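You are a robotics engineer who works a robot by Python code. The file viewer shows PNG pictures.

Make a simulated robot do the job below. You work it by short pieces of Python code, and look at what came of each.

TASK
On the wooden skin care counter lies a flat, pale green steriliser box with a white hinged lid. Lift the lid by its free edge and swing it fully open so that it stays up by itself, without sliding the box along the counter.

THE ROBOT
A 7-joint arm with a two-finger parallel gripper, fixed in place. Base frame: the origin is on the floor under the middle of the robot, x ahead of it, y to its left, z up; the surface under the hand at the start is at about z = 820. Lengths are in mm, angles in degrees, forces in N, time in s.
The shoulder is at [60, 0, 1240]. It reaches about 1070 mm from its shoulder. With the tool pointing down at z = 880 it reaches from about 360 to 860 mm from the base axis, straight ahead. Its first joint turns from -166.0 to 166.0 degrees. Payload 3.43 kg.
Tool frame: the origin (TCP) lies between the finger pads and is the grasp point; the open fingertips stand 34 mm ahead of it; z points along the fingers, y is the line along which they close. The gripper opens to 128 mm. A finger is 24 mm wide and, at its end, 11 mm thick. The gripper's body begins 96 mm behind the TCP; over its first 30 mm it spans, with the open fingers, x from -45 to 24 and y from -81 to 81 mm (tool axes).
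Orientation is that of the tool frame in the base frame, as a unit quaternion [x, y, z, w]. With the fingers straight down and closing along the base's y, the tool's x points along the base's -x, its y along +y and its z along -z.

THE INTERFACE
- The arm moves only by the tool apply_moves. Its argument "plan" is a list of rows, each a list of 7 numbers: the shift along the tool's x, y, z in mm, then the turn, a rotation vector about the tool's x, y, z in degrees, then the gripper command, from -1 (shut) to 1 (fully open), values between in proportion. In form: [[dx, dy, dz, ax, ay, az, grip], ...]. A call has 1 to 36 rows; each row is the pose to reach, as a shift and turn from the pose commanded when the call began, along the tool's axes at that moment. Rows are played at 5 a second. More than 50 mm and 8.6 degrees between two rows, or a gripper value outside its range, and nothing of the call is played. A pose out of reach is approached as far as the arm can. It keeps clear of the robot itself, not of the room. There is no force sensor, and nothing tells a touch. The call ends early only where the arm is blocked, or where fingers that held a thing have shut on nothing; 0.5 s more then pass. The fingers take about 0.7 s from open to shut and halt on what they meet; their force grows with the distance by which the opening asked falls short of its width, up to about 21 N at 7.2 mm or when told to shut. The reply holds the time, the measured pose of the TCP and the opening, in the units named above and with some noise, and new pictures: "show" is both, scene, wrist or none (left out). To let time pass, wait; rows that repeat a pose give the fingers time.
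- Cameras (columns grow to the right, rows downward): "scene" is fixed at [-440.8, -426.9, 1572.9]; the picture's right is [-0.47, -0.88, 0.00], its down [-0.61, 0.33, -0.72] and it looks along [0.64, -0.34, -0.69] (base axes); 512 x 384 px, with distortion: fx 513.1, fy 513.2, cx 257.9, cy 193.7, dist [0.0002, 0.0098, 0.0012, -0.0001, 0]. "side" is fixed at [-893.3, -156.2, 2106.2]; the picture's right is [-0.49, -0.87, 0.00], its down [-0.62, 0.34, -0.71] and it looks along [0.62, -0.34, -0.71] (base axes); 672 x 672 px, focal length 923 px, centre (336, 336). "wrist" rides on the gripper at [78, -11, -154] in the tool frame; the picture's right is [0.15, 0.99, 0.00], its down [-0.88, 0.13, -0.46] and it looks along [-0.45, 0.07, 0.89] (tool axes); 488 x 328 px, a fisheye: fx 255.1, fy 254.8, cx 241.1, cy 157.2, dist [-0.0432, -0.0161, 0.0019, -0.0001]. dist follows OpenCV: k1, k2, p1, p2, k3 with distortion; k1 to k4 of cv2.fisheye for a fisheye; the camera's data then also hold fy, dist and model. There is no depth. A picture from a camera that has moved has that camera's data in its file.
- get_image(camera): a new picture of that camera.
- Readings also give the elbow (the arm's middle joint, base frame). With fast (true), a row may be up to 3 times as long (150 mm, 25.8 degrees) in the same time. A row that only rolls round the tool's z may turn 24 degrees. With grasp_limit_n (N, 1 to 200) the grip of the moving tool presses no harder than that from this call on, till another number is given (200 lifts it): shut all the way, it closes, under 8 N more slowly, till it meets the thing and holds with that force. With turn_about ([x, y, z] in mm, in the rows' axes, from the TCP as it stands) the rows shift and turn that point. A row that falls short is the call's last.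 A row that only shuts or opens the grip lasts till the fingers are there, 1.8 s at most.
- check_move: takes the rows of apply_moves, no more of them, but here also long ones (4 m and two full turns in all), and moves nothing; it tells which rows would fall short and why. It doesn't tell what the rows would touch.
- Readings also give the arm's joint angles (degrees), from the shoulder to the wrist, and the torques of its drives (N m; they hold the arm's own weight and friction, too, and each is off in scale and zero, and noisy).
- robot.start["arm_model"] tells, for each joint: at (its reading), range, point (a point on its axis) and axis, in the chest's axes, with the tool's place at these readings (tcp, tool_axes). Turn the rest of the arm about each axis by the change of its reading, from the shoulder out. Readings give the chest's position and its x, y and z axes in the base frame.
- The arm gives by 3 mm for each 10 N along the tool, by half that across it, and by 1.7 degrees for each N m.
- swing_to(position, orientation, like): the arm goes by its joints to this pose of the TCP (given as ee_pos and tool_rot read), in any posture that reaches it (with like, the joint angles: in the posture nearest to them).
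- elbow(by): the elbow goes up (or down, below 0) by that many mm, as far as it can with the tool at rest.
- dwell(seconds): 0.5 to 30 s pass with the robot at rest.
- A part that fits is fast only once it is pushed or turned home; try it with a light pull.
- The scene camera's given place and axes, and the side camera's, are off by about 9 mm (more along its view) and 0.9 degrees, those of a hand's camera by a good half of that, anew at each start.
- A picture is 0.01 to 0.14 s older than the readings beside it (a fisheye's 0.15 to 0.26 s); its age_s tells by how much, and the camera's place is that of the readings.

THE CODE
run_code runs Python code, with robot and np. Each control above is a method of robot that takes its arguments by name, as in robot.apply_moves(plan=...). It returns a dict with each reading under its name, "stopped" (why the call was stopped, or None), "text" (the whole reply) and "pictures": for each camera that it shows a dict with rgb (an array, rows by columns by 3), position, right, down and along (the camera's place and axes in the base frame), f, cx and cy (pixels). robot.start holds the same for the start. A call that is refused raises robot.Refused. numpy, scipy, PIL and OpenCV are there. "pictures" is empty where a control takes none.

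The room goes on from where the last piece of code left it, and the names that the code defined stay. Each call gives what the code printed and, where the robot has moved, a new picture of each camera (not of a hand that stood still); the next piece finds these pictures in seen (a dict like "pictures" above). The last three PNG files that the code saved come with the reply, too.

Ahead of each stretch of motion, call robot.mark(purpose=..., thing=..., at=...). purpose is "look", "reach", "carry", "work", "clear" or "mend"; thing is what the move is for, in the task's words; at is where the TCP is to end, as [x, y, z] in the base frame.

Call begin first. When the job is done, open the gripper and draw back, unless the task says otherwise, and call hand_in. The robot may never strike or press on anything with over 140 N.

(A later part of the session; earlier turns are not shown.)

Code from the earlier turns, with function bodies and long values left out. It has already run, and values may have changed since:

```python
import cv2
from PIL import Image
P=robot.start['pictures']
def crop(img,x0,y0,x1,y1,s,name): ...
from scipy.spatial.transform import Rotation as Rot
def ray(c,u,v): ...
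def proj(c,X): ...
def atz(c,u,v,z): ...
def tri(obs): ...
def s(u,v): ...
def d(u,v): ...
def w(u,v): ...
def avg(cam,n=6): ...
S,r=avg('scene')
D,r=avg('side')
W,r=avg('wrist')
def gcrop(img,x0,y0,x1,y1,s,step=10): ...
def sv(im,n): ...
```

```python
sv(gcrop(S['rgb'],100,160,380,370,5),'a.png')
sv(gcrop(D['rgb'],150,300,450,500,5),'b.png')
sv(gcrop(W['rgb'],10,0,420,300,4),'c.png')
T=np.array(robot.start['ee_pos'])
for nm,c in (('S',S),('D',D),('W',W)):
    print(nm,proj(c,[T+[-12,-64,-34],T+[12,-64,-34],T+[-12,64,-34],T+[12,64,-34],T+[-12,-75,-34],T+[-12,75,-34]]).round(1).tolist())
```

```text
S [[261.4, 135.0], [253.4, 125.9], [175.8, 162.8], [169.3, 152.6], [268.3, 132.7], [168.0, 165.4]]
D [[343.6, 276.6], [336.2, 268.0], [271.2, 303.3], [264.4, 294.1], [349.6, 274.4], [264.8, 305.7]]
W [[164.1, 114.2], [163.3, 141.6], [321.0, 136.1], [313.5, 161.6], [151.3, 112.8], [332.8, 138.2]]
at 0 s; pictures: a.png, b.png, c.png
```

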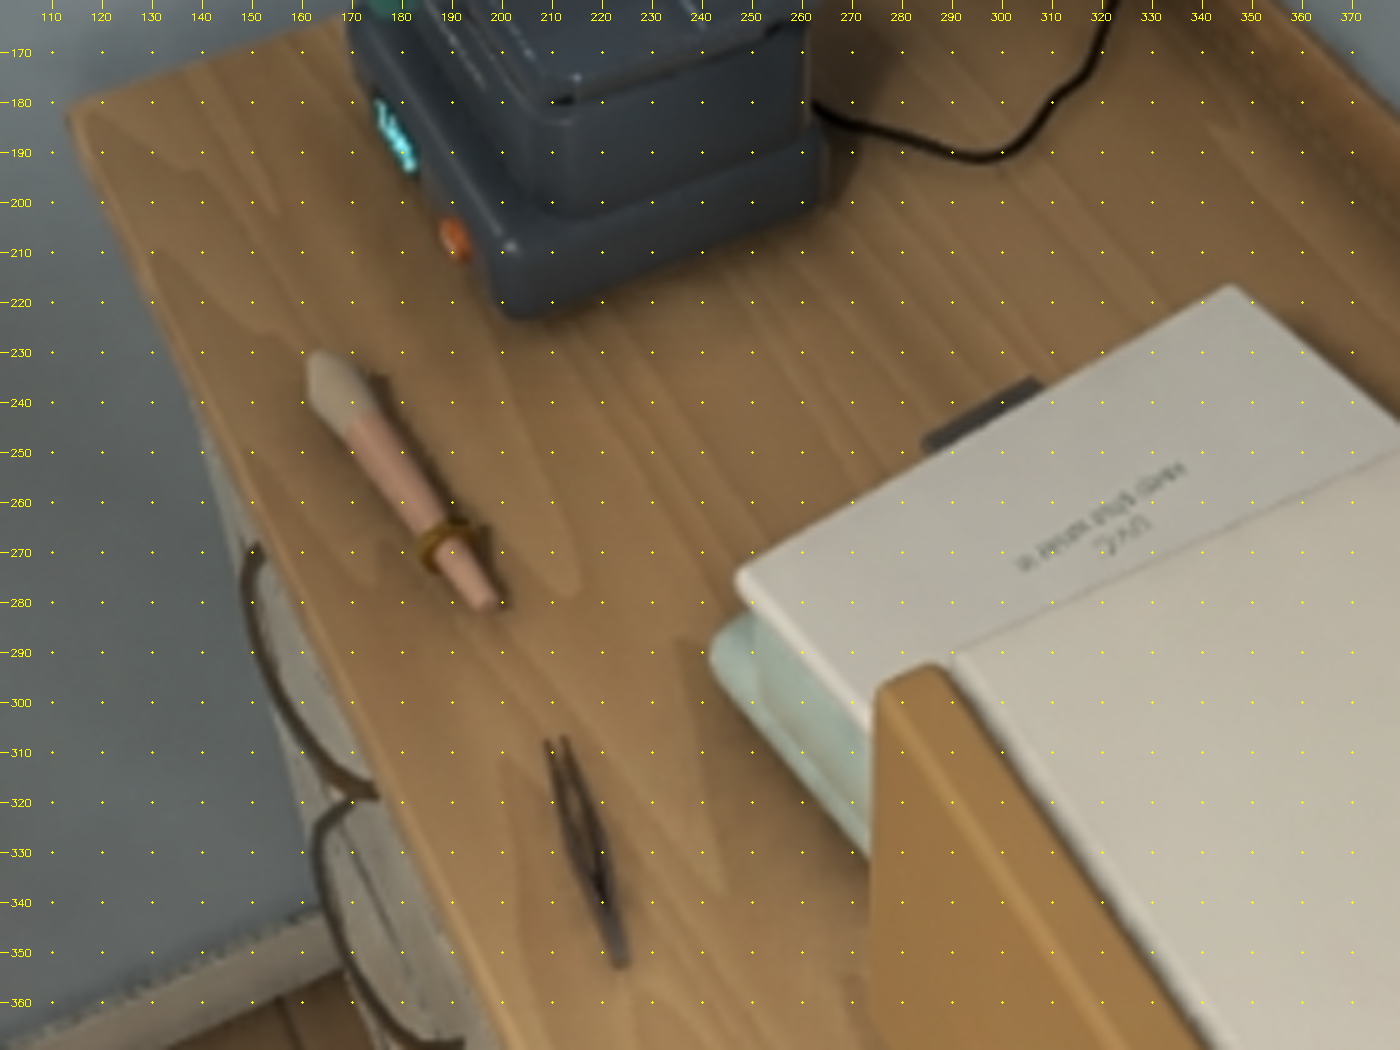

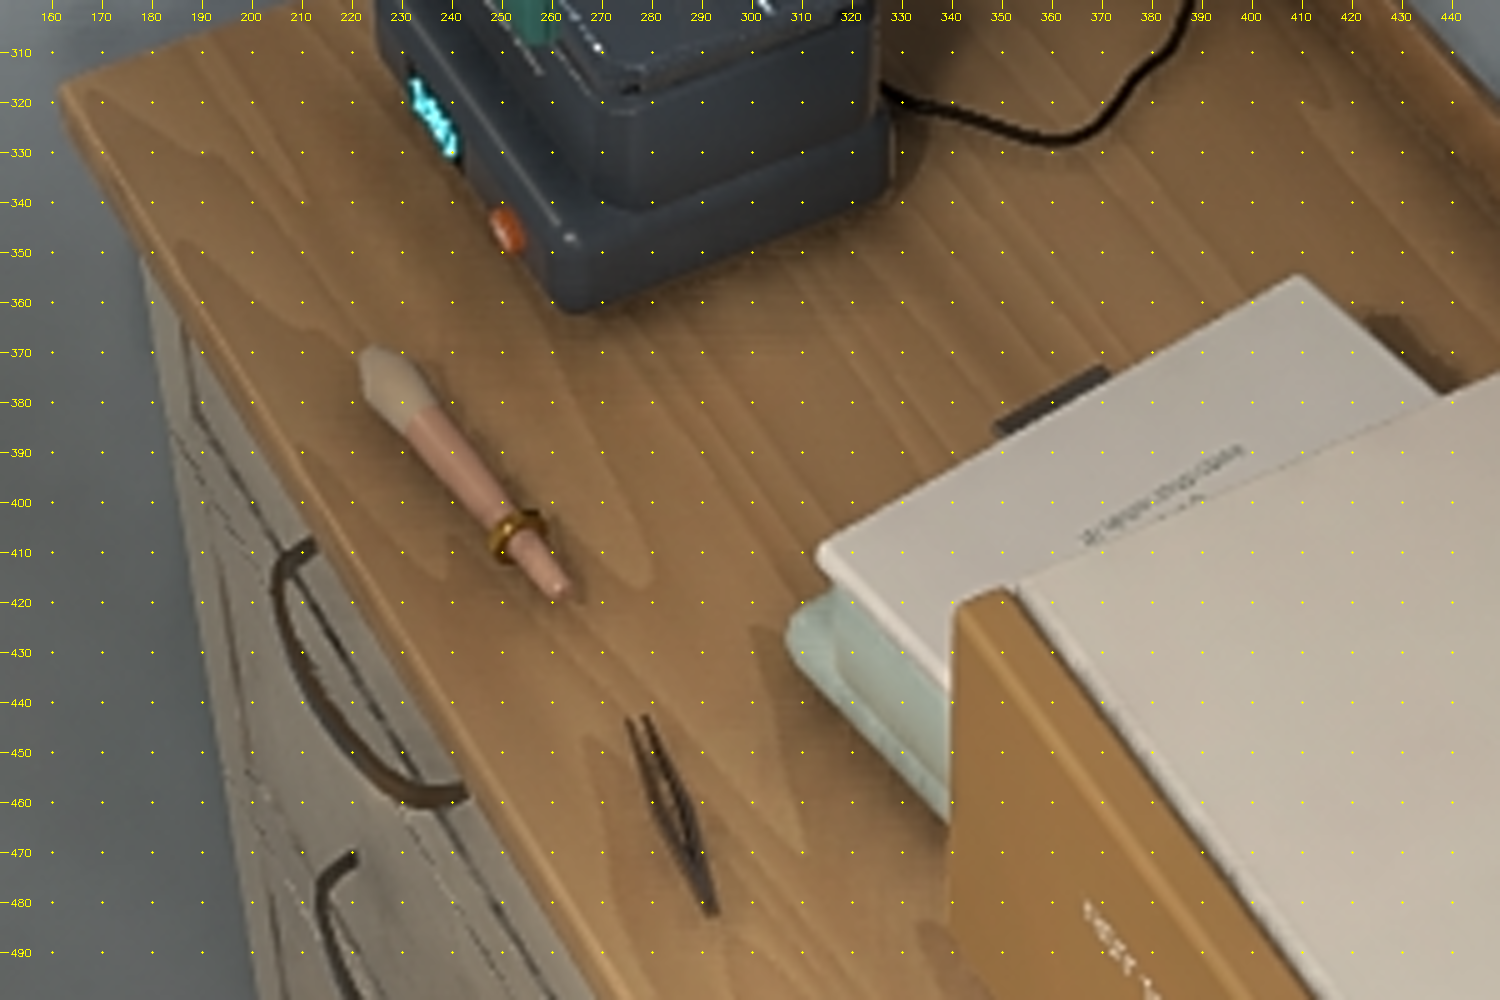

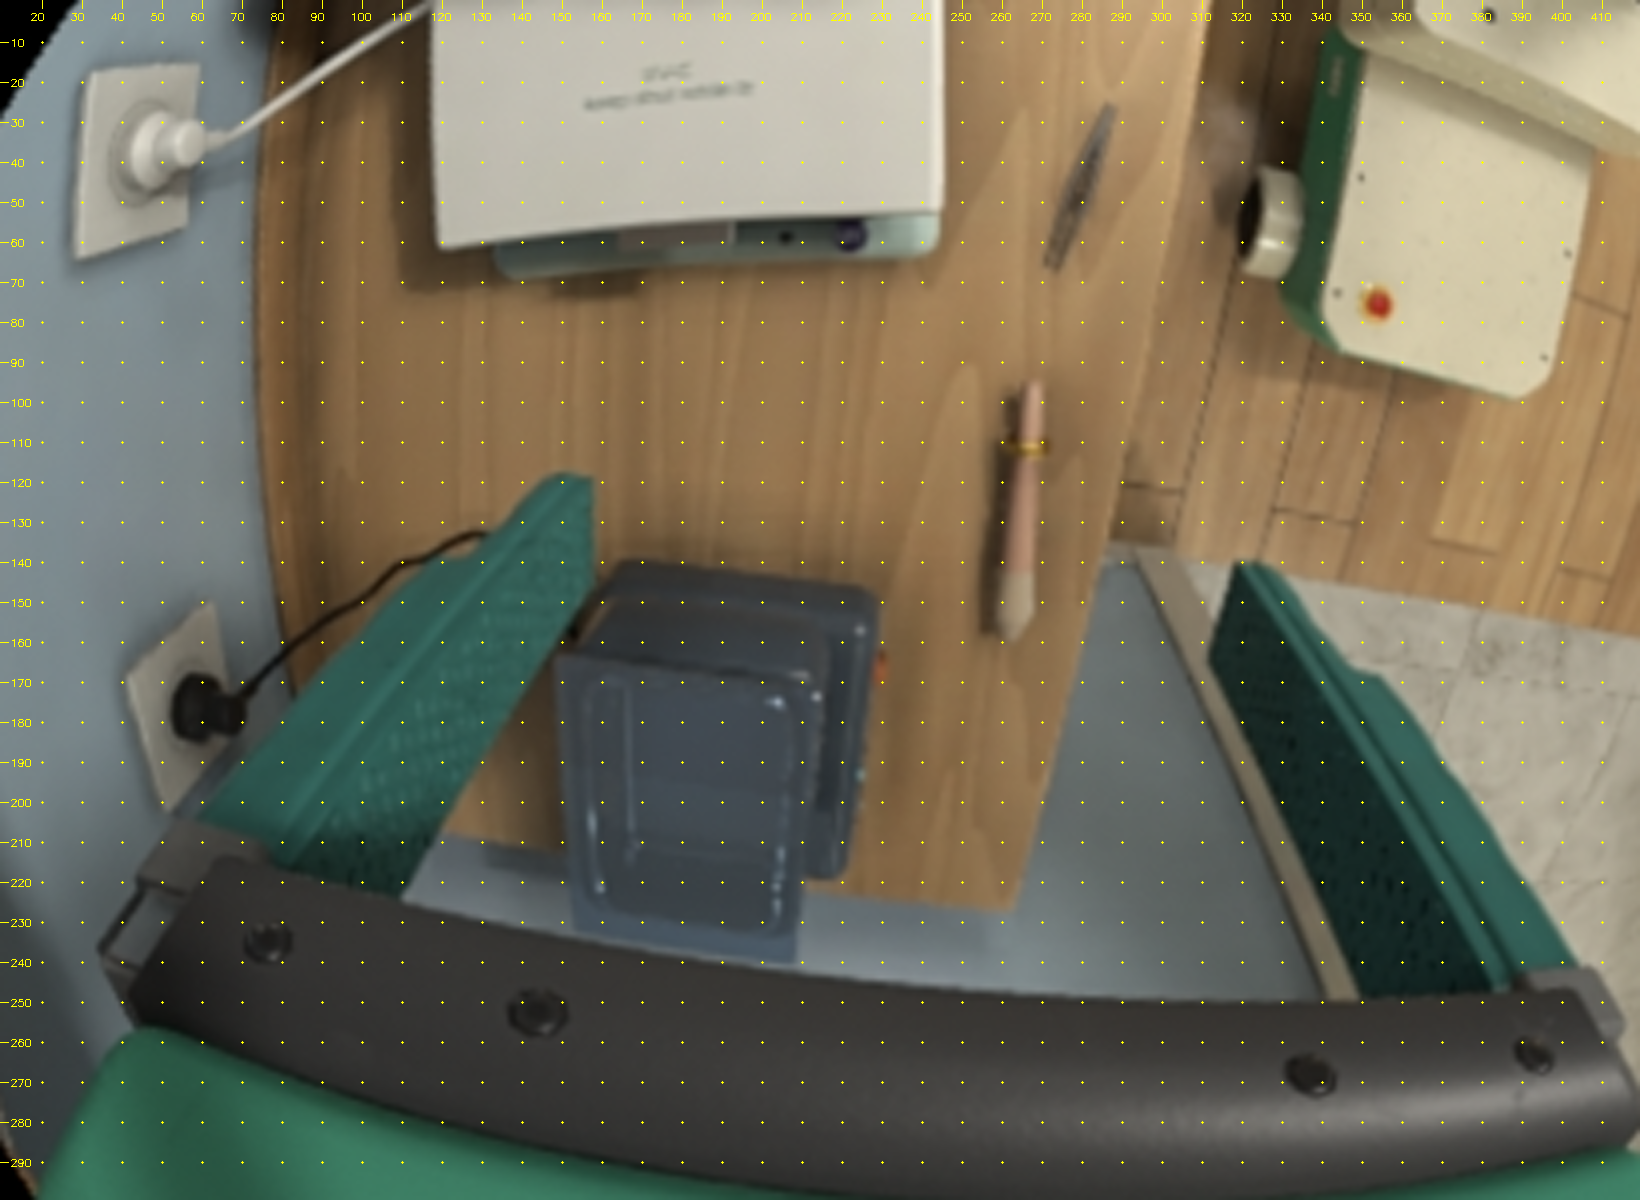

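```python
from scipy.optimize import least_squares
R0=Rot.from_quat(robot.start['tool_rot']).as_matrix()
cams={'S':(S,'S'),'D':(D,'D'),'W':(W,'W')}
obs={
'f1':dict(S=(268.8,132.8),D=(335,280.3),W=(158,119)),
'f2':dict(S=(261,124),D=(328,272),W=(158.3,145)),
'f3':dict(S=(182.7,161.5),D=(261,307.5),W=(318,140)),
'f4':dict(W=(311.5,165)),
'sA':dict(S=(182.3,69.7),D=(267.5,237.8),W=(393,263)),
'sB':dict(S=(201.7,64.5),D=(282.5,233),W=(337,268.3)),
'sC':dict(S=(247,52.2),D=(318,221),W=(143.8,252.7)),
'sD':dict(S=(265,47.3),W=(76.3,235)),
'cc':dict(S=(113.5,181),D=(162,317),W=(263,227)),
'ln':dict(S=(247.5,273),D=(313,408),W=(245,52)),
'lf':dict(S=(346,216),D=(409.3,354),W=(119.3,62)),
'tn':dict(S=(284,247.3),D=(348,384.3),W=(193,60.5)),
'tf':dict(S=(306,234.7),D=(370,372.3),W=(164.5,62)),
'g1':dict(S=(214,279),D=(278.5,417),W=(251.5,90.5)),
'g2':dict(S=(245,339),D=(310,470),W=(265.5,26)),
'tw1':dict(S=(224,353),D=(292,482.5),W=(287,25.5)),
'tw2':dict(S=(210.5,307.3),D=(277,443),W=(272.3,67)),
'ring':dict(S=(189.3,268.5),D=(253.3,406.5),W=(267,111)),
'ob':dict(S=(190.5,207.3),D=(251,345.5),W=(229.5,166)),
'w1':dict(S=(428,152.7),D=(488,293),W=(28.3,64)),
'w2':dict(S=(462.5,179),D=(516.5,321),W=(32,17.3)),
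'w3':dict(S=(450,216),D=(508.5,353),W=(59,15.3)),
'b1':dict(S=(335,78.7),D=(402.5,209),W=(51,203)),
'b2':dict(S=(359.5,97),D=(427,230),W=(41,169)),
'b3':dict(S=(354.7,131),D=(423,264),W=(62.5,150)),
'k':dict(S=(336,253),D=(398,389.5),W=(155.5,26)),
'it':dict(S=(303,273),D=(366,408),W=(198,21.5)),
'wa1':dict(S=(441,222.7),D=(486,360)),
'wa2':dict(S=(290,291),D=(353,417)),
'u1':dict(S=(226,114),D=(286,245.5),W=(153,232)),
'u2':dict(S=(264,159),D=(327.5,296),W=(148,163)),
}
known={'f1':T+[-12,-64,-34],'f2':T+[12,-64,-34],'f3':T+[-12,64,-34],'f4':T+[12,64,-34]}
onc={'cc':0,'g1':0,'g2':0,'tw1':2,'tw2':2}
def corr(c,p):
    M=np.stack([c['right'],c['down'],c['along']],1)
    c=dict(c);c['position']=np.array(c['position'])+M@p[:3]
    M=M@Rot.from_rotvec(np.radians(p[3:6])).as_matrix()
    c['right'],c['down'],c['along']=M.T
    return c
G=['S','D','W']
def BA(extra=None):
    names=list(obs)
    X0=[known[n] if n in known else tri([(cams[k][0],*uv) for k,uv in obs[n].items()])[0] for n in names]
    def unpack(x):
        cp={g:x[6*i:6*i+6] for i,g in enumerate(G)}
        return cp,x[18],dict(zip(names,x[19:].reshape(-1,3)))
    def f(x,verb=False):
        cp,zc,X=unpack(x);r=[]
        for g in G:
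            k=.55 if g=='W' else 1
            r+=list(cp[g]/(k*np.array([5,5,9,.55,.55,.55])))
        r.append((zc-820)/4)
        for k,(c,g) in cams.items():
            ns=[n for n in names if k in obs[n]]
            if not ns: continue
            e=proj(corr(c,cp[g]),[X[n] for n in ns])-np.array([obs[n][k] for n in ns])
            if verb:print(k,'rms',np.sqrt((e**2).mean()).round(2),[(n,ee.round(1).tolist()) for n,ee in zip(ns,e) if abs(ee).max()>1])
            r+=list(e.ravel()/.6)
        for n in known:r+=list((X[n]-known[n])/1.)
        for n in onc:r.append((X[n][2]-zc-onc[n])/1.)
        r.append((X['ln'][2]-X['lf'][2])/.5);r.append((X['ln'][2]-X['k'][2])/.5);r.append((X['ln'][2]-X['it'][2])/.5);r.append((X['tn'][2]-X['tf'][2])/.5);r.append((X['wa1'][2]-X['wa2'][2])/.5)
        if extra:r+=extra(X)
        return np.array(r)
    sol=least_squares(f,np.r_[np.zeros(18),820,np.ravel(X0)],loss='soft_l1',x_scale='jac')
    f(sol.x,True)
    return unpack(sol.x)
cp,zc,X=BA()
print({k:v.round(2) for k,v in cp.items()},zc)
for n in X:print(n,X[n].round(1))
```

```text
S rms 0.29 [('w2', [0.2, 1.5])]
D rms 0.26 []
W rms 0.27 []
{'S': array([-0.43,  4.61,  0.61,  0.2 , -0.79,  0.25]), 'D': array([-0.16, -1.36,  6.69,  0.22,  0.6 , -0.48]), 'W': array([ 3.01, -2.62,  1.86,  0.15,  0.07,  0.06])} 819.9960018559411
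f1 [  66.1 -702.8 1134.7]
f2 [  89.1 -702.4 1134.6]
f3 [  65.7 -573.5 1134.1]
f4 [  89.  -573.3 1134.4]
sA [  54.2 -585.  1272.9]
sB [  54.7 -608.9 1272.9]
sC [  56.2 -667.6 1272.2]
sD [  56.1 -691.9 1272.4]
cc [ 444.1 -521.5  820. ]
ln [  19.4 -638.1  908.5]
lf [  50.8 -851.1  908.3]
tn [  43.1 -719.5  903. ]
tf [  49.6 -767.7  903. ]
g1 [  98.5 -609.1  819.8]
g2 [ -35.2 -603.7  820. ]
tw1 [ -44.  -563.2  822.1]
tw2 [  44.4 -578.4  822.2]
ring [ 131.7 -574.9  833.4]
ob [ 257.9 -631.6  850.6]
w1 [  33.9 -997.3 1007.5]
w2 [ -49.  -996.3 1009.8]
w3 [ -48.9 -994.9  928.8]
b1 [ 318.1 -996.9 1003.6]
b2 [  240.  -1003.4  1001.3]
b3 [  238.  -1001.1   919.1]
k [ -12.5 -787.9  908.4]
it [ -22.7 -717.7  908.5]
wa1 [-119.5 -878.7 1035.8]
wa2 [-120.3 -632.  1035.8]
u1 [ 397.6 -779.6  937.9]
u2 [ 222.  -777.7  943.4]
at 0 s; pictures: none, as the robot has not moved
```

```python
Sc,Dc,Wc=corr(S,cp['S']),corr(D,cp['D']),corr(W,cp['W'])
def atplane(c,u,v,n,p):
    o,dd=ray(c,u,v);n=np.array(n,float);return o+dd*((np.array(p)-o)@n)/(dd@n)
b=atplane(Dc,402.5,76.5,[0,1,0],[0,-1005,0]);print('shelf back',b)
b2=atplane(Dc,672,290,[0,1,0],[0,-1005,0]);print('shelf back',b2)
print('shelf front',atz(Dc,336,96,b[2]),atz(Dc,672,400,b[2]))
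print('scene shelf front',atz(Sc,352,0,b[2]),atz(Sc,511,94,b[2]))
print('other shelf',atz(Dc,19,190,b[2]),atz(Dc,328,64,b[2]),atz(Dc,336,103,b[2]))
print('warmer',[atz(Dc,u,v,1036).round() for u,v in [(486,360),(353,417),(474,579),(619,504)]], 'bottom',atz(Dc,460,654,825),atz(Dc,590,581,825))
e=(X['lf']-X['ln']);e[2]=0;Wd=np.linalg.norm(e);e/=Wd
nrm=np.array([-e[1],e[0],0]);mid=(X['lf']+X['ln'])/2
print(Wd,e,nrm,mid)
def loc(p):p=np.array(p)-mid;return np.array([p@nrm,-p@e,p[2]]).round(1)
for u in (119,140,160,180,200,220,245):print(u,loc(atz(Wc,u,0,mid[2])),atz(Wc,u,0,mid[2]).round())
for n in ('tn','tf','k','it'):print(n,loc(X[n]))
print('uvc',loc(atz(Wc,176,17.5,mid[2])))
for z in (835,845,855):print(z,'btn',loc(atz(Wc,222,58,z)),'base',loc(atz(Wc,243,63.5,z)),loc(atz(Wc,134,69.5,z)))
sv(gcrop(W['rgb'],105,0,260,80,9),'c.png')
sv(gcrop(S['rgb'],235,260,290,340,14),'a.png')
sv(gcrop(D['rgb'],300,395,355,475,14),'b.png')
```

```text
shelf back [  362.54755165 -1005.          1265.52178255]
shelf back [ -311.57950781 -1005.          1284.6091128 ]
shelf front [ 359.53412464 -866.5912423  1265.52178255] [-447.24058715 -882.55037416 1265.52178255]
scene shelf front [ 130.00127611 -871.06043907 1265.52178255] [-150.42112125 -878.48612118 1265.52178255]
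other shelf [ 344.73766779 -307.70307247 1265.52178255] [ 464.44100975 -908.29428082 1265.52178255] [ 339.29509701 -855.31784505 1265.52178255]
warmer [array([-120., -878., 1036.]), array([-121., -632., 1036.]), array([-434., -633., 1036.]), array([-435., -879., 1036.])] bottom [-435.4238835  -637.80609164  825.        ] [-433.85717254 -883.68058608  825.        ]
215.3404122792611 [ 0.14607519 -0.98927349  0.        ] [0.98927349 0.14607519 0.        ] [  35.1180615  -744.61360525  908.40312883]
119 [-114.5 -105.2    0. ] [ -63. -865.  908.]
140 [-105.4  -64.3    0. ] [ -60. -824.  908.]
160 [-98.9 -28.3   0. ] [ -59. -787.  908.]
180 [-94.2   5.6   0. ] [ -59. -753.  908.]
200 [-90.9  38.1   0. ] [ -60. -720.  908.]
220 [-89.   69.6   0. ] [ -63. -689.  908.]
245 [-88.4 108.6   0. ] [ -68. -650.  908.]
tn [11.6 23.7 -5.4]
tf [ 10.9 -25.   -5.4]
k [-53.4 -35.9  -0. ]
it [-53.3  35.1   0.1]
uvc [-63.8  -1.1   0. ]
835 btn [ 14.9  67.1 -73.4] base [ 26.  106.4 -73.4] [  25.6 -112.   -73.4]
845 btn [ 14.2  67.8 -63.4] base [ 25.  106.3 -63.4] [  24.6 -107.6  -63.4]
855 btn [ 13.4  68.6 -53.4] base [ 24.  106.2 -53.4] [  23.6 -103.2  -53.4]
at 0 s; pictures: c.png, a.png, b.png
```

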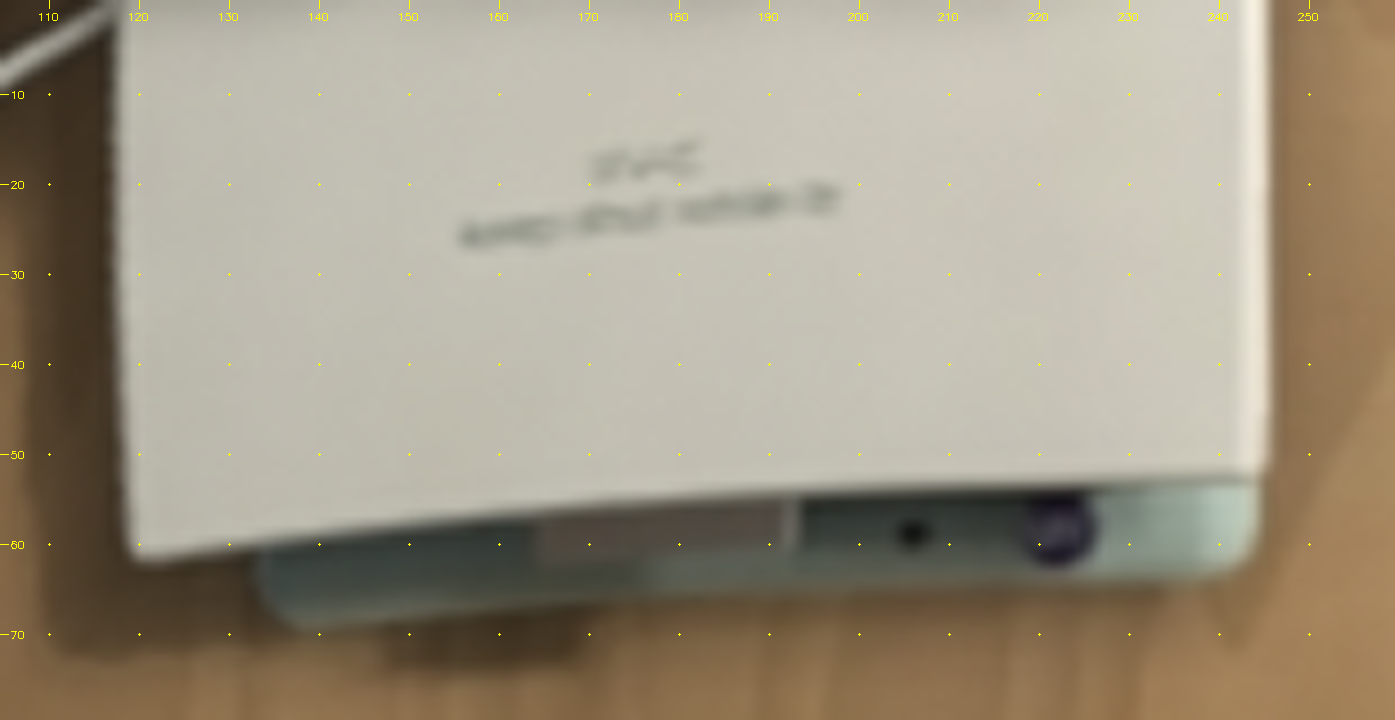

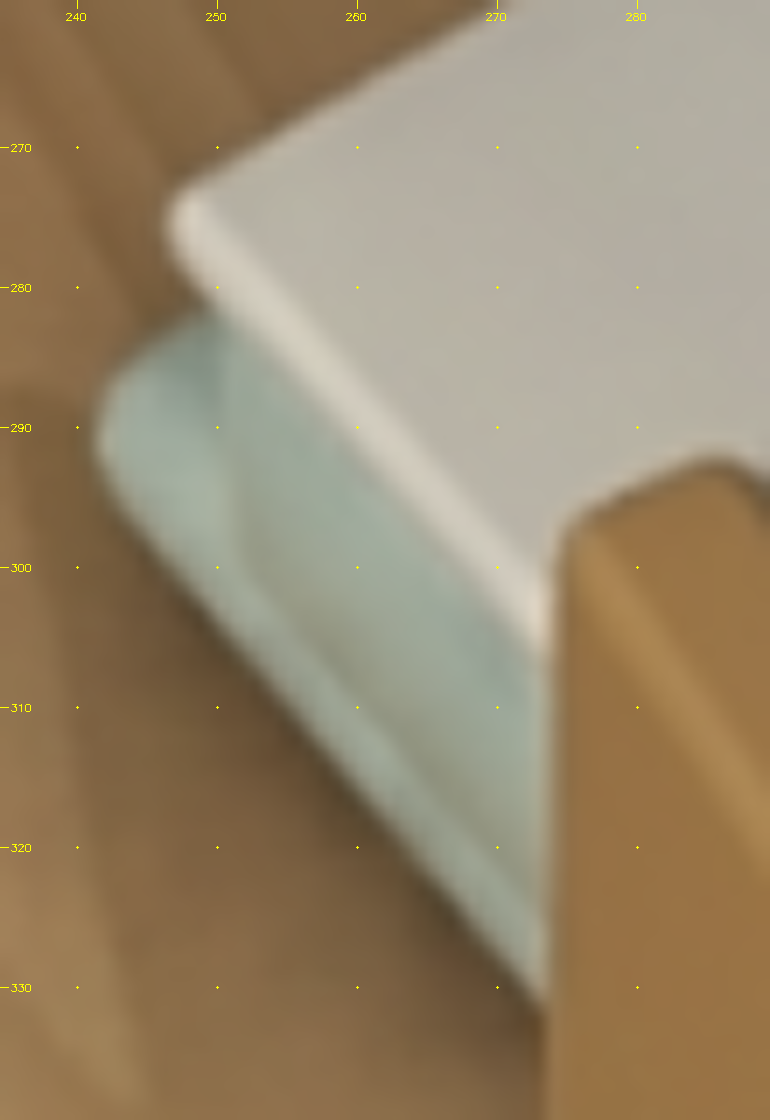

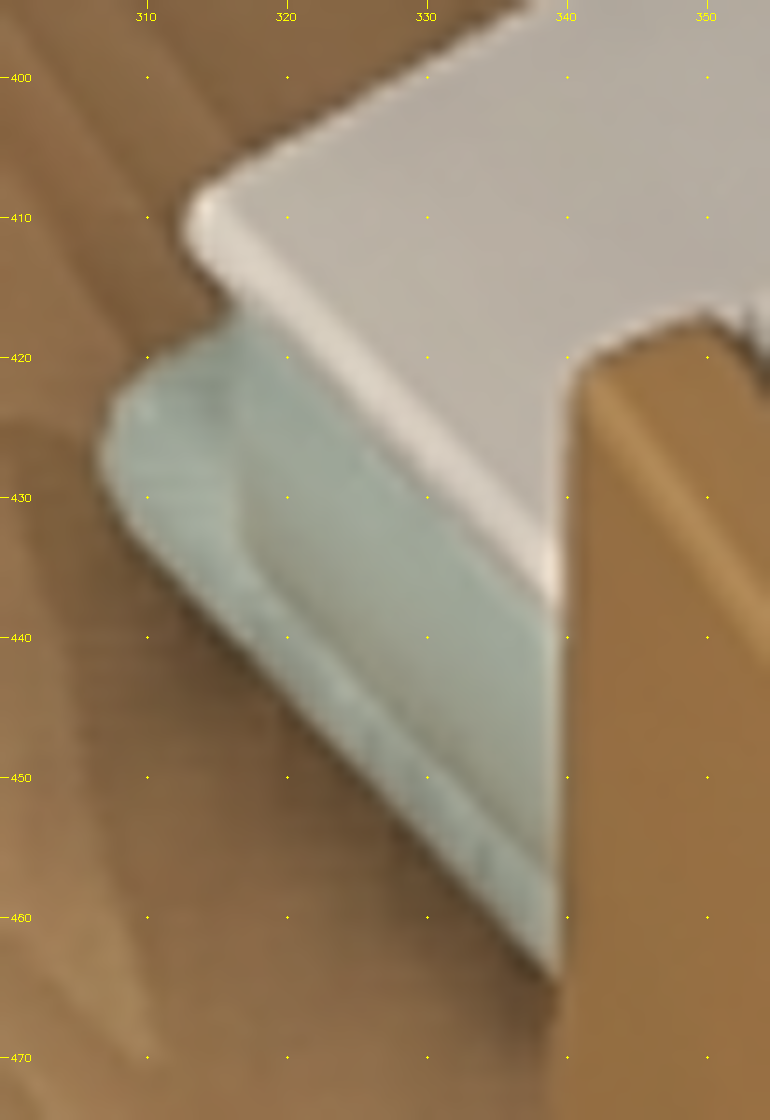

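```python
AM=robot.start['arm_model'];CH=np.array(robot.start['chest position'])
q0=np.array(AM['at']);PT=np.array(AM['point']);AX=np.array(AM['axis']);AX/=np.linalg.norm(AX,axis=1)[:,None];RG=np.array(AM['range'])
def fk(q):
    R=np.eye(3);t=np.zeros(3);pts=[];axs=[]
    for i in range(7):
        pts.append(R@PT[i]+t+CH);axs.append(R@AX[i])
        Ri=Rot.from_rotvec(AX[i]*np.radians(q[i]-q0[i])).as_matrix()
        t=t+R@(PT[i]-Ri@PT[i]);R=R@Ri
    return R@np.array(AM['tcp'])+t+CH,R@np.array(AM['tool_axes']).T,np.array(pts),np.array(axs)
Z=np.array([0,0,1.]);V=-e
def Rtool(phi):
    p=np.radians(phi);z=-nrm*np.cos(p)-Z*np.sin(p);y=V;return np.stack([np.cross(y,z),y,z],1)
def glob(u,v,z):return np.array([mid[0],mid[1],0])+nrm*u+V*v+Z*z
TIP=np.array([12,0,34.])
def pose(u,z,phi,v=0):
    R=Rtool(phi);return glob(u,v,z)-R@TIP,R
def swivel(pts):
    a=pts[5]-pts[1];a/=np.linalg.norm(a);h=np.cross(Z,a);h/=np.linalg.norm(h);up=np.cross(a,h);el=pts[3]-pts[1]
    return np.degrees(np.arctan2(el@up,el@h))
def ik(p,R,qi,sw=None):
    def f(q):
        pp,RR,pts,_=fk(q)
        r=list(pp-p)+list(Rot.from_matrix(RR@R.T).as_rotvec()*300)
        if sw is None:r+=list((q-qi)*.01)
        else:r.append(swivel(pts)-sw)
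        return r
    s_=least_squares(f,np.clip(qi,RG[:,0]+.1,RG[:,1]-.1),bounds=(RG[:,0],RG[:,1]));return s_.x,np.linalg.norm(s_.fun[:6])
boxes={'shelfx':([338,-1005,1240],[480,-300,1268]),'bottles':([365,-900,1268],[480,-320,1470]),'shelfy':([-900,-1005,1240],[480,-866,1470]),'cleaner':([215,-790,820],[405,-625,946]),'warmer':([-436,-880,820],[-119,-610,1037]),'counter':([-900,-1005,0],[445,-518,820])}
def bd(p,b):return np.linalg.norm(np.maximum(np.maximum(np.array(b[0])-p,p-np.array(b[1])),0),axis=-1)
def clear(q):
    p,R,pts,ax=fk(q);sp=[]
    for t in np.linspace(0,1,10):sp.append((pts[1]+(pts[3]-pts[1])*t,50));sp.append((pts[3]+(pts[5]-pts[3])*t,48))
    sp+=[(pts[3],70),(pts[5],58),(pts[6],42),(p+R@[78,-11,-160],28)]
    for x in(-45,24):
        for y in(-70,70):
            for z in(-96,-150):sp.append((p+R@[x,y,z],0))
    C=np.array([a for a,b in sp]);r=np.array([b for a,b in sp])
    return {k:round(float((bd(C,b)-r).min())) for k,b in boxes.items()}
print('start',swivel(fk(q0)[2]),clear(q0))
print('jar',atz(Dc,48,168,1265),'bottle',atz(Dc,92,143,1265))
for phi in(35,40):
  for sw in(55,16,-20,-40,-60,-80):
    p,R=pose(0,888,phi);q,er=ik(p,R,q0,sw);print(phi,sw,q.round(),round(er,1),fk(q)[2][3].round(),clear(q))
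def rel(pc,Rc,p,R,g):return list(Rc.T@(p-pc))+list(np.degrees(Rot.from_matrix(Rc.T@R).as_rotvec()))+[g]
p,R=pose(35,925,40)
print(robot.check_move(plan=[[float(a) for a in rel(T,R0,p,R,-1)]]))
```

```text
start 14.933198634241675 {'shelfx': 66, 'bottles': -8, 'shelfy': 158, 'cleaner': 333, 'warmer': 285, 'counter': 445}
jar [ 381.61482645 -363.37311619 1265.        ] bottle [ 417.02736619 -446.39616378 1265.        ]
35 55 [ 59.  96. 146.  54. -22.  61. 117.] 0.0 [ 265. -384. 1252.] {'shelfx': 3, 'bottles': 32, 'shelfy': 195, 'cleaner': 1, 'warmer': 242, 'counter': 96}
35 16 [ 49.  83. 111.  54.  23.  61.  96.] 0.0 [ 314. -348. 1174.] {'shelfx': 0, 'bottles': 37, 'shelfy': 195, 'cleaner': 1, 'warmer': 242, 'counter': 96}
35 -20 [48. 68. 78. 54. 60. 73. 82.] 0.0 [ 304. -326. 1085.] {'shelfx': 89, 'bottles': 123, 'shelfy': 195, 'cleaner': 1, 'warmer': 242, 'counter': 96}
35 -40 [51. 60. 59. 54. 78. 82. 79.] 0.0 [ 276. -322. 1041.] {'shelfx': 138, 'bottles': 173, 'shelfy': 195, 'cleaner': 1, 'warmer': 242, 'counter': 96}
35 -60 [58. 54. 37. 54. 96. 91. 78.] 0.0 [ 235. -325. 1009.] {'shelfx': 151, 'bottles': 186, 'shelfy': 195, 'cleaner': 1, 'warmer': 242, 'counter': 96}
35 -80 [ 68.  50.  13.  54. 114. 100.  81.] 0.0 [ 187. -335.  992.] {'shelfx': 151, 'bottles': 186, 'shelfy': 195, 'cleaner': 1, 'warmer': 242, 'counter': 96}
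40 55 [ 59.  98. 146.  57. -17.  58. 114.] 0.0 [ 261. -385. 1271.] {'shelfx': 7, 'bottles': 34, 'shelfy': 178, 'cleaner': 17, 'warmer': 234, 'counter': 108}
40 16 [ 49.  85. 110.  57.  29.  60.  91.] 0.0 [ 315. -349. 1187.] {'shelfx': -12, 'bottles': 25, 'shelfy': 178, 'cleaner': 17, 'warmer': 234, 'counter': 108}
40 -20 [48. 69. 78. 57. 65. 73. 78.] 0.0 [ 306. -328. 1092.] {'shelfx': 81, 'bottles': 115, 'shelfy': 178, 'cleaner': 17, 'warmer': 234, 'counter': 108}
40 -40 [51. 61. 59. 57. 83. 82. 75.] 0.0 [ 276. -325. 1046.] {'shelfx': 133, 'bottles': 169, 'shelfy': 178, 'cleaner': 17, 'warmer': 234, 'counter': 108}
40 -60 [ 58.  54.  37.  57. 101.  92.  75.] 0.0 [ 233. -328. 1012.] {'shelfx': 137, 'bottles': 174, 'shelfy': 178, 'cleaner': 17, 'warmer': 234, 'counter': 108}
40 -80 [ 69.  50.  13.  57. 118. 102.  79.] 0.0 [ 183. -338.  994.] {'shelfx': 137, 'bottles': 174, 'shelfy': 178, 'cleaner': 17, 'warmer': 234, 'counter': 108}
{'stopped': None, 'text': 'every row is in reach', 'every row is in reach': '', 'pictures': {}}
at 0 s; pictures: scene, wrist, side
```

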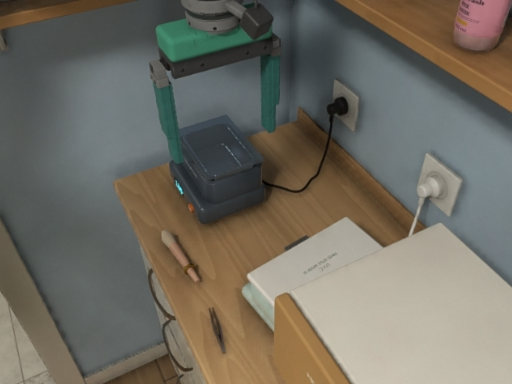

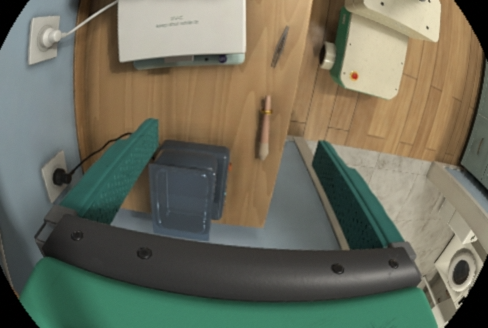

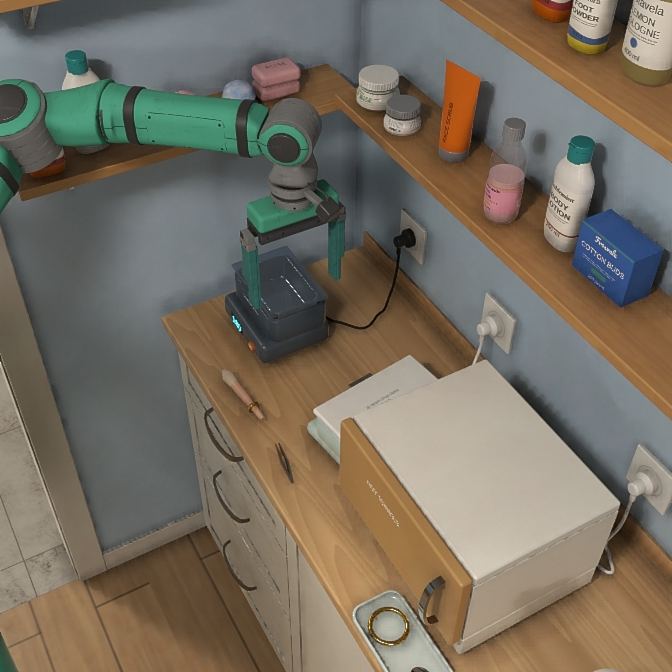

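```python
def pathclear(qa,qb,n=21):
    cs=[clear(qa+(qb-qa)*t) for t in np.linspace(0,1,n)]
    return {k:min(c[k] for c in cs[1:]) for k in cs[0]}
for (u,z,phi) in ((30,935,45),(10,960,55),(-10,1000,70),(-20,1020,80)):
  for sw in(-20,-40,-60,-75):
    p,R=pose(u,z,phi);q,er=ik(p,R,q0,sw)
    el=np.array([fk(q0+(q-q0)*t)[2][3] for t in np.linspace(0,1,41)])
    print(u,z,phi,sw,q.round(),round(er,1),pathclear(q0,q),el[np.argmin(abs(el[:,2]-1255))].round(),el[:,0].max().round())
# posture at the end of the swing
for phi in(42,50,60,70):
  for sw in(-20,-40,-60,-75):
    p,R=pose(-130,1010,phi);q,er=ik(p,R,q0,sw);print('end',phi,sw,q.round(),round(er,1),fk(q)[2][3].round(),clear(q))
sv(gcrop(D['rgb'],0,40,200,220,6),'b.png')
```

```text
30 935 45 -20 [46. 73. 76. 60. 69. 77. 72.] 0.0 {'shelfx': -62, 'bottles': -34, 'shelfy': 97, 'cleaner': 42, 'warmer': 246, 'counter': 167} [ 330. -342. 1255.] 331.0
30 935 45 -40 [50. 64. 57. 60. 86. 87. 70.] 0.0 {'shelfx': -51, 'bottles': -24, 'shelfy': 88, 'cleaner': 42, 'warmer': 246, 'counter': 167} [ 319. -350. 1252.] 319.0
30 935 45 -60 [ 57.  57.  36.  60. 103.  98.  71.] 0.0 {'shelfx': -35, 'bottles': -11, 'shelfy': 76, 'cleaner': 42, 'warmer': 246, 'counter': 167} [ 302. -362. 1254.] 306.0
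30 935 45 -75 [ 65.  54.  18.  60. 117. 105.  74.] 0.0 {'shelfx': -20, 'bottles': -8, 'shelfy': 68, 'cleaner': 42, 'warmer': 248, 'counter': 167} [ 286. -372. 1258.] 303.0
10 960 55 -20 [49. 76. 75. 64. 78. 81. 62.] 0.0 {'shelfx': -52, 'bottles': -24, 'shelfy': 92, 'cleaner': 97, 'warmer': 221, 'counter': 214} [ 320. -349. 1256.] 320.0
10 960 55 -40 [53. 67. 56. 64. 95. 92. 61.] 0.0 {'shelfx': -41, 'bottles': -15, 'shelfy': 84, 'cleaner': 97, 'warmer': 220, 'counter': 214} [ 308. -358. 1255.] 310.0
10 960 55 -60 [ 61.  60.  35.  64. 112. 103.  64.] 0.0 {'shelfx': -25, 'bottles': -8, 'shelfy': 75, 'cleaner': 97, 'warmer': 220, 'counter': 214} [ 290. -370. 1254.] 303.0
10 960 55 -75 [ 69.  57.  18.  64. 125. 110.  68.] 0.0 {'shelfx': -10, 'bottles': -6, 'shelfy': 67, 'cleaner': 97, 'warmer': 221, 'counter': 195} [ 273. -380. 1257.] 303.0
-10 1000 70 -20 [55. 82. 72. 65. 90. 91. 52.] 0.0 {'shelfx': -25, 'bottles': -9, 'shelfy': 74, 'cleaner': 177, 'warmer': 189, 'counter': 283} [ 289. -370. 1253.] 304.0
-10 1000 70 -40 [ 60.  73.  53.  65. 106. 102.  54.] 0.0 {'shelfx': -18, 'bottles': -8, 'shelfy': 69, 'cleaner': 177, 'warmer': 189, 'counter': 272} [ 281. -375. 1255.] 303.0
-10 1000 70 -60 [ 68.  66.  33.  65. 124. 112.  59.] 0.0 {'shelfx': -4, 'bottles': -6, 'shelfy': 64, 'cleaner': 177, 'warmer': 189, 'counter': 231} [ 264. -385. 1256.] 303.0
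-10 1000 70 -75 [ 72.  64.  25.  65. 131. 115.  62.] 3.1 {'shelfx': 2, 'bottles': -5, 'shelfy': 61, 'cleaner': 176, 'warmer': 189, 'counter': 221} [ 254. -390. 1252.] 303.0
-20 1020 80 -20 [61. 84. 70. 63. 97. 98. 49.] 0.0 {'shelfx': 0, 'bottles': -7, 'shelfy': 61, 'cleaner': 223, 'warmer': 176, 'counter': 318} [ 257. -388. 1254.] 303.0
-20 1020 80 -40 [ 66.  76.  52.  63. 114. 109.  52.] 0.0 {'shelfx': 2, 'bottles': -6, 'shelfy': 59, 'cleaner': 223, 'warmer': 176, 'counter': 286} [ 255. -389. 1256.] 303.0
-20 1020 80 -60 [ 71.  71.  39.  63. 127. 115.  56.] 2.4 {'shelfx': 8, 'bottles': -5, 'shelfy': 56, 'cleaner': 218, 'warmer': 175, 'counter': 257} [ 244. -395. 1253.] 303.0
-20 1020 80 -75 [ 72.  70.  36.  62. 129. 115.  57.] 7.7 {'shelfx': 9, 'bottles': -4, 'shelfy': 54, 'cleaner': 216, 'warmer': 174, 'counter': 254} [ 245. -394. 1258.] 303.0
end 42 -20 [56. 77. 74. 65. 69. 70. 59.] 0.0 [ 266. -373. 1151.] {'shelfx': 44, 'bottles': 83, 'shelfy': 85, 'cleaner': 187, 'warmer': 124, 'counter': 235}
end 42 -40 [60. 68. 56. 65. 86. 81. 56.] 0.0 [ 234. -373. 1096.] {'shelfx': 108, 'bottles': 146, 'shelfy': 85, 'cleaner': 166, 'warmer': 124, 'counter': 235}
end 42 -60 [ 68.  60.  35.  65. 103.  92.  57.] 0.0 [ 185. -374. 1055.] {'shelfx': 161, 'bottles': 195, 'shelfy': 85, 'cleaner': 153, 'warmer': 124, 'counter': 206}
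end 42 -75 [ 76.  57.  18.  65. 115. 100.  60.] 0.0 [ 141. -377. 1037.] {'shelfx': 161, 'bottles': 195, 'shelfy': 85, 'cleaner': 153, 'warmer': 124, 'counter': 189}
end 50 -20 [58. 79. 73. 64. 76. 75. 54.] 0.0 [ 252. -384. 1167.] {'shelfx': 43, 'bottles': 82, 'shelfy': 74, 'cleaner': 212, 'warmer': 120, 'counter': 253}
end 50 -40 [63. 70. 55. 64. 93. 86. 52.] 0.0 [ 220. -384. 1112.] {'shelfx': 104, 'bottles': 143, 'shelfy': 74, 'cleaner': 188, 'warmer': 120, 'counter': 251}
end 50 -60 [ 71.  63.  34.  64. 109.  97.  55.] 0.0 [ 171. -386. 1071.] {'shelfx': 168, 'bottles': 207, 'shelfy': 74, 'cleaner': 175, 'warmer': 120, 'counter': 214}
end 50 -75 [ 78.  59.  17.  64. 122. 105.  58.] 0.0 [ 127. -388. 1053.] {'shelfx': 184, 'bottles': 214, 'shelfy': 74, 'cleaner': 176, 'warmer': 120, 'counter': 197}
end 60 -20 [62. 81. 72. 63. 84. 82. 49.] 0.0 [ 227. -399. 1185.] {'shelfx': 54, 'bottles': 92, 'shelfy': 67, 'cleaner': 237, 'warmer': 115, 'counter': 274}
end 60 -40 [ 67.  72.  54.  63. 101.  93.  49.] 0.0 [ 195. -399. 1131.] {'shelfx': 109, 'bottles': 148, 'shelfy': 67, 'cleaner': 212, 'warmer': 115, 'counter': 263}
end 60 -60 [ 74.  66.  33.  63. 118. 103.  53.] 0.0 [ 148. -400. 1091.] {'shelfx': 171, 'bottles': 210, 'shelfy': 67, 'cleaner': 199, 'warmer': 115, 'counter': 226}
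end 60 -75 [ 82.  62.  17.  63. 132. 110.  58.] 0.0 [ 105. -400. 1073.] {'shelfx': 217, 'bottles': 250, 'shelfy': 67, 'cleaner': 203, 'warmer': 115, 'counter': 209}
end 70 -20 [67. 83. 71. 60. 91. 89. 46.] 0.0 [ 194. -413. 1200.] {'shelfx': 79, 'bottles': 114, 'shelfy': 60, 'cleaner': 259, 'warmer': 110, 'counter': 293}
end 70 -40 [ 71.  75.  53.  60. 108.  99.  48.] 0.0 [ 165. -413. 1149.] {'shelfx': 126, 'bottles': 163, 'shelfy': 60, 'cleaner': 228, 'warmer': 110, 'counter': 276}
end 70 -60 [ 79.  68.  33.  60. 127. 109.  53.] 0.0 [ 119. -412. 1111.] {'shelfx': 184, 'bottles': 221, 'shelfy': 60, 'cleaner': 216, 'warmer': 110, 'counter': 240}
end 70 -75 [ 86.  65.  17.  60. 142. 114.  59.] 0.0 [  79. -410. 1094.] {'shelfx': 228, 'bottles': 265, 'shelfy': 60, 'cleaner': 225, 'warmer': 110, 'counter': 225}
at 0 s; pictures: b.png
```

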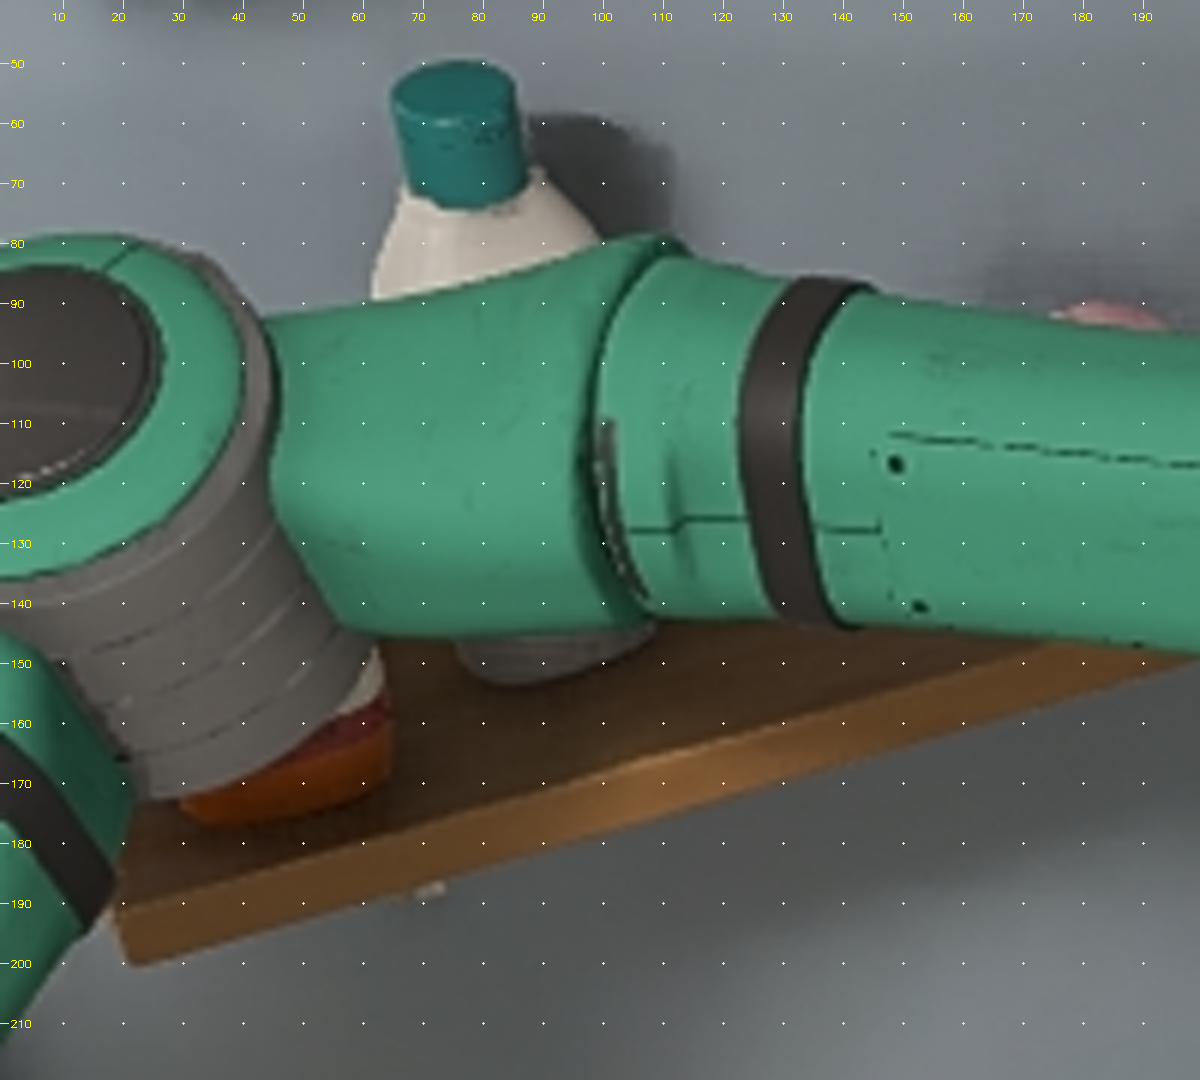

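```python
from scipy.spatial.transform import Slerp
def line(pa,Ra,pb,Rb,n):
    sl=Slerp([0,1],Rot.from_matrix([Ra,Rb]));return [(pa+(pb-pa)*t,sl(t).as_matrix()) for t in np.linspace(0,1,n+1)[1:]]
for pm in([0,-730,1060],[0,-730,1020],[15,-730,1020],[15,-735,1060]):
    pm=np.array(pm,float);Rm=Rtool(90)
    for mode in (None,15,0):
        q=q0;cs=[]
        for p,R in line(T,R0,pm,Rm,8):q,er=ik(p,R,q,mode);cs.append(clear(q))
        print(pm,mode,q.round(),round(swivel(fk(q)[2])),fk(q)[2][3].round(),{k:min(c[k] for c in cs) for k in cs[0]})
        if mode is None:
          for sw in(-40,-55,-70):
            p,R=pose(30,925,43);q2,er=ik(p,R,q,sw);print('    ',sw,q2.round(),pathclear(q,q2))
```

```text
[   0. -730. 1060.] None [ 65. 102. 100.  65.  75.  86.  44.] 15 [ 206. -402. 1325.] {'shelfx': 53, 'bottles': 1, 'shelfy': 70, 'cleaner': 264, 'warmer': 146, 'counter': 336}
     -40 [49. 63. 58. 59. 85. 86. 72.] {'shelfx': 18, 'bottles': 53, 'shelfy': 66, 'cleaner': 27, 'warmer': 142, 'counter': 152}
     -55 [54. 58. 42. 59. 98. 94. 72.] {'shelfx': 35, 'bottles': 68, 'shelfy': 65, 'cleaner': 27, 'warmer': 139, 'counter': 152}
     -70 [ 62.  54.  24.  59. 111. 102.  74.] {'shelfx': 52, 'bottles': 82, 'shelfy': 64, 'cleaner': 27, 'warmer': 139, 'counter': 152}
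[   0. -730. 1060.] 15 [ 65. 102. 100.  65.  74.  86.  44.] 15 [ 205. -402. 1326.] {'shelfx': 53, 'bottles': 1, 'shelfy': 70, 'cleaner': 264, 'warmer': 146, 'counter': 336}
[   0. -730. 1060.] 0 [64. 95. 87. 65. 87. 95. 42.] 0 [ 211. -407. 1278.] {'shelfx': 2, 'bottles': -8, 'shelfy': 70, 'cleaner': 264, 'warmer': 146, 'counter': 336}
[   0. -730. 1020.] None [ 65.  99. 101.  66.  77.  84.  43.] 15 [ 208. -405. 1304.] {'shelfx': 44, 'bottles': 0, 'shelfy': 78, 'cleaner': 234, 'warmer': 116, 'counter': 296}
     -40 [49. 63. 58. 59. 85. 86. 72.] {'shelfx': 22, 'bottles': 58, 'shelfy': 68, 'cleaner': 27, 'warmer': 116, 'counter': 152}
     -55 [54. 58. 42. 59. 98. 94. 72.] {'shelfx': 38, 'bottles': 71, 'shelfy': 66, 'cleaner': 27, 'warmer': 114, 'counter': 152}
     -70 [ 62.  54.  24.  59. 111. 102.  74.] {'shelfx': 53, 'bottles': 83, 'shelfy': 64, 'cleaner': 27, 'warmer': 112, 'counter': 152}
[   0. -730. 1020.] 15 [ 65. 100. 102.  66.  76.  83.  43.] 15 [ 208. -405. 1305.] {'shelfx': 44, 'bottles': 0, 'shelfy': 78, 'cleaner': 234, 'warmer': 116, 'counter': 296}
[   0. -730. 1020.] 0 [64. 92. 89. 66. 89. 92. 42.] 0 [ 214. -407. 1257.] {'shelfx': -3, 'bottles': -9, 'shelfy': 78, 'cleaner': 234, 'warmer': 116, 'counter': 296}
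[  15. -730. 1020.] None [ 63.  99. 101.  66.  77.  84.  44.] 15 [ 217. -401. 1304.] {'shelfx': 40, 'bottles': -1, 'shelfy': 78, 'cleaner': 224, 'warmer': 126, 'counter': 296}
     -40 [49. 63. 58. 59. 85. 86. 72.] {'shelfx': 17, 'bottles': 53, 'shelfy': 69, 'cleaner': 27, 'warmer': 126, 'counter': 152}
     -55 [54. 58. 42. 59. 98. 94. 72.] {'shelfx': 32, 'bottles': 65, 'shelfy': 67, 'cleaner': 27, 'warmer': 124, 'counter': 152}
     -70 [ 62.  54.  24.  59. 111. 102.  74.] {'shelfx': 46, 'bottles': 75, 'shelfy': 65, 'cleaner': 27, 'warmer': 120, 'counter': 152}
[  15. -730. 1020.] 15 [ 63. 100. 102.  66.  76.  83.  44.] 15 [ 217. -401. 1305.] {'shelfx': 40, 'bottles': -1, 'shelfy': 78, 'cleaner': 224, 'warmer': 126, 'counter': 296}
[  15. -730. 1020.] 0 [63. 92. 89. 66. 89. 92. 43.] 0 [ 223. -404. 1257.] {'shelfx': -5, 'bottles': -10, 'shelfy': 78, 'cleaner': 224, 'warmer': 126, 'counter': 296}
[  15. -735. 1060.] None [ 64. 102. 100.  64.  75.  87.  46.] 14 [ 210. -401. 1323.] {'shelfx': 51, 'bottles': 0, 'shelfy': 66, 'cleaner': 255, 'warmer': 155, 'counter': 336}
     -40 [49. 63. 58. 59. 85. 86. 72.] {'shelfx': 16, 'bottles': 51, 'shelfy': 64, 'cleaner': 27, 'warmer': 151, 'counter': 152}
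     -55 [54. 58. 42. 59. 98. 94. 72.] {'shelfx': 33, 'bottles': 65, 'shelfy': 63, 'cleaner': 27, 'warmer': 146, 'counter': 152}
     -70 [ 62.  54.  24.  59. 111. 102.  74.] {'shelfx': 49, 'bottles': 78, 'shelfy': 62, 'cleaner': 27, 'warmer': 145, 'counter': 152}
[  15. -735. 1060.] 15 [ 64. 102. 100.  64.  74.  86.  46.] 15 [ 210. -400. 1325.] {'shelfx': 51, 'bottles': 0, 'shelfy': 66, 'cleaner': 255, 'warmer': 155, 'counter': 336}
[  15. -735. 1060.] 0 [64. 95. 87. 64. 87. 95. 44.] 0 [ 216. -405. 1278.] {'shelfx': 1, 'bottles': -8, 'shelfy': 66, 'cleaner': 255, 'warmer': 155, 'counter': 336}
at 0 s; pictures: none, as the robot has not moved
```

```python
cur=[T.copy(),R0.copy()]
def play(poses,g=-1,check=False):
    gs=g if hasattr(g,'__len__') else [g]*len(poses)
    plan=[[float(a) for a in rel(cur[0],cur[1],p,R,gg)] for (p,R),gg in zip(poses,gs)]
    if check:return robot.check_move(plan=plan)['text']
    r=robot.apply_moves(plan=plan)
    cur[0],cur[1]=poses[-1][0].copy(),poses[-1][1].copy()
    print(r['text'],'\nstopped',r['stopped'],'cmd',cur[0].round(1))
    return r
pm=np.array([0,-730,1065.]);Rm=Rtool(90)
ctl=np.array([20,-705,1155.]);sl=Slerp([0,1],Rot.from_matrix([R0,Rm]))
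ts=[.08,.24,.44,.64,.82,.94,1]
poses=[((1-t)**2*T+2*t*(1-t)*ctl+t*t*pm,sl(t).as_matrix()) for t in ts]
robot.mark(purpose='reach',thing='free edge of the steriliser lid',at=pm.tolist())
r1=play(poses,[.6,.2,-.2,-.6,-1,-1,-1])
```

```text
time: 1.8
ee_pos: [-2.5, -730.8, 1066.8]
tool_rot: [-0.074, 0.997, 0.002, 0.002]
finger_gap: 0.0
joint angles: [65.1, 102.5, 99.6, 64.2, 74.5, 87.1, 43.6]
joint torques: [-0.82, 34.48, -9.37, -2.5, 0.23, -0.1, -0.12]
elbow: [205.0, -400.2, 1327.8]
joints allow a turn about the tool's z of: [130.0, -220.0]
chest position: [59.3, 0.4, 1240.2]
chest axes: [[1.0, 0.0, 0.0001], [0.0, 1.0, 0.0002], [-0.0001, -0.0002, 1.0]] 
stopped None cmd [   0. -730. 1065.]
at 2 s; pictures: scene, wrist, side
```

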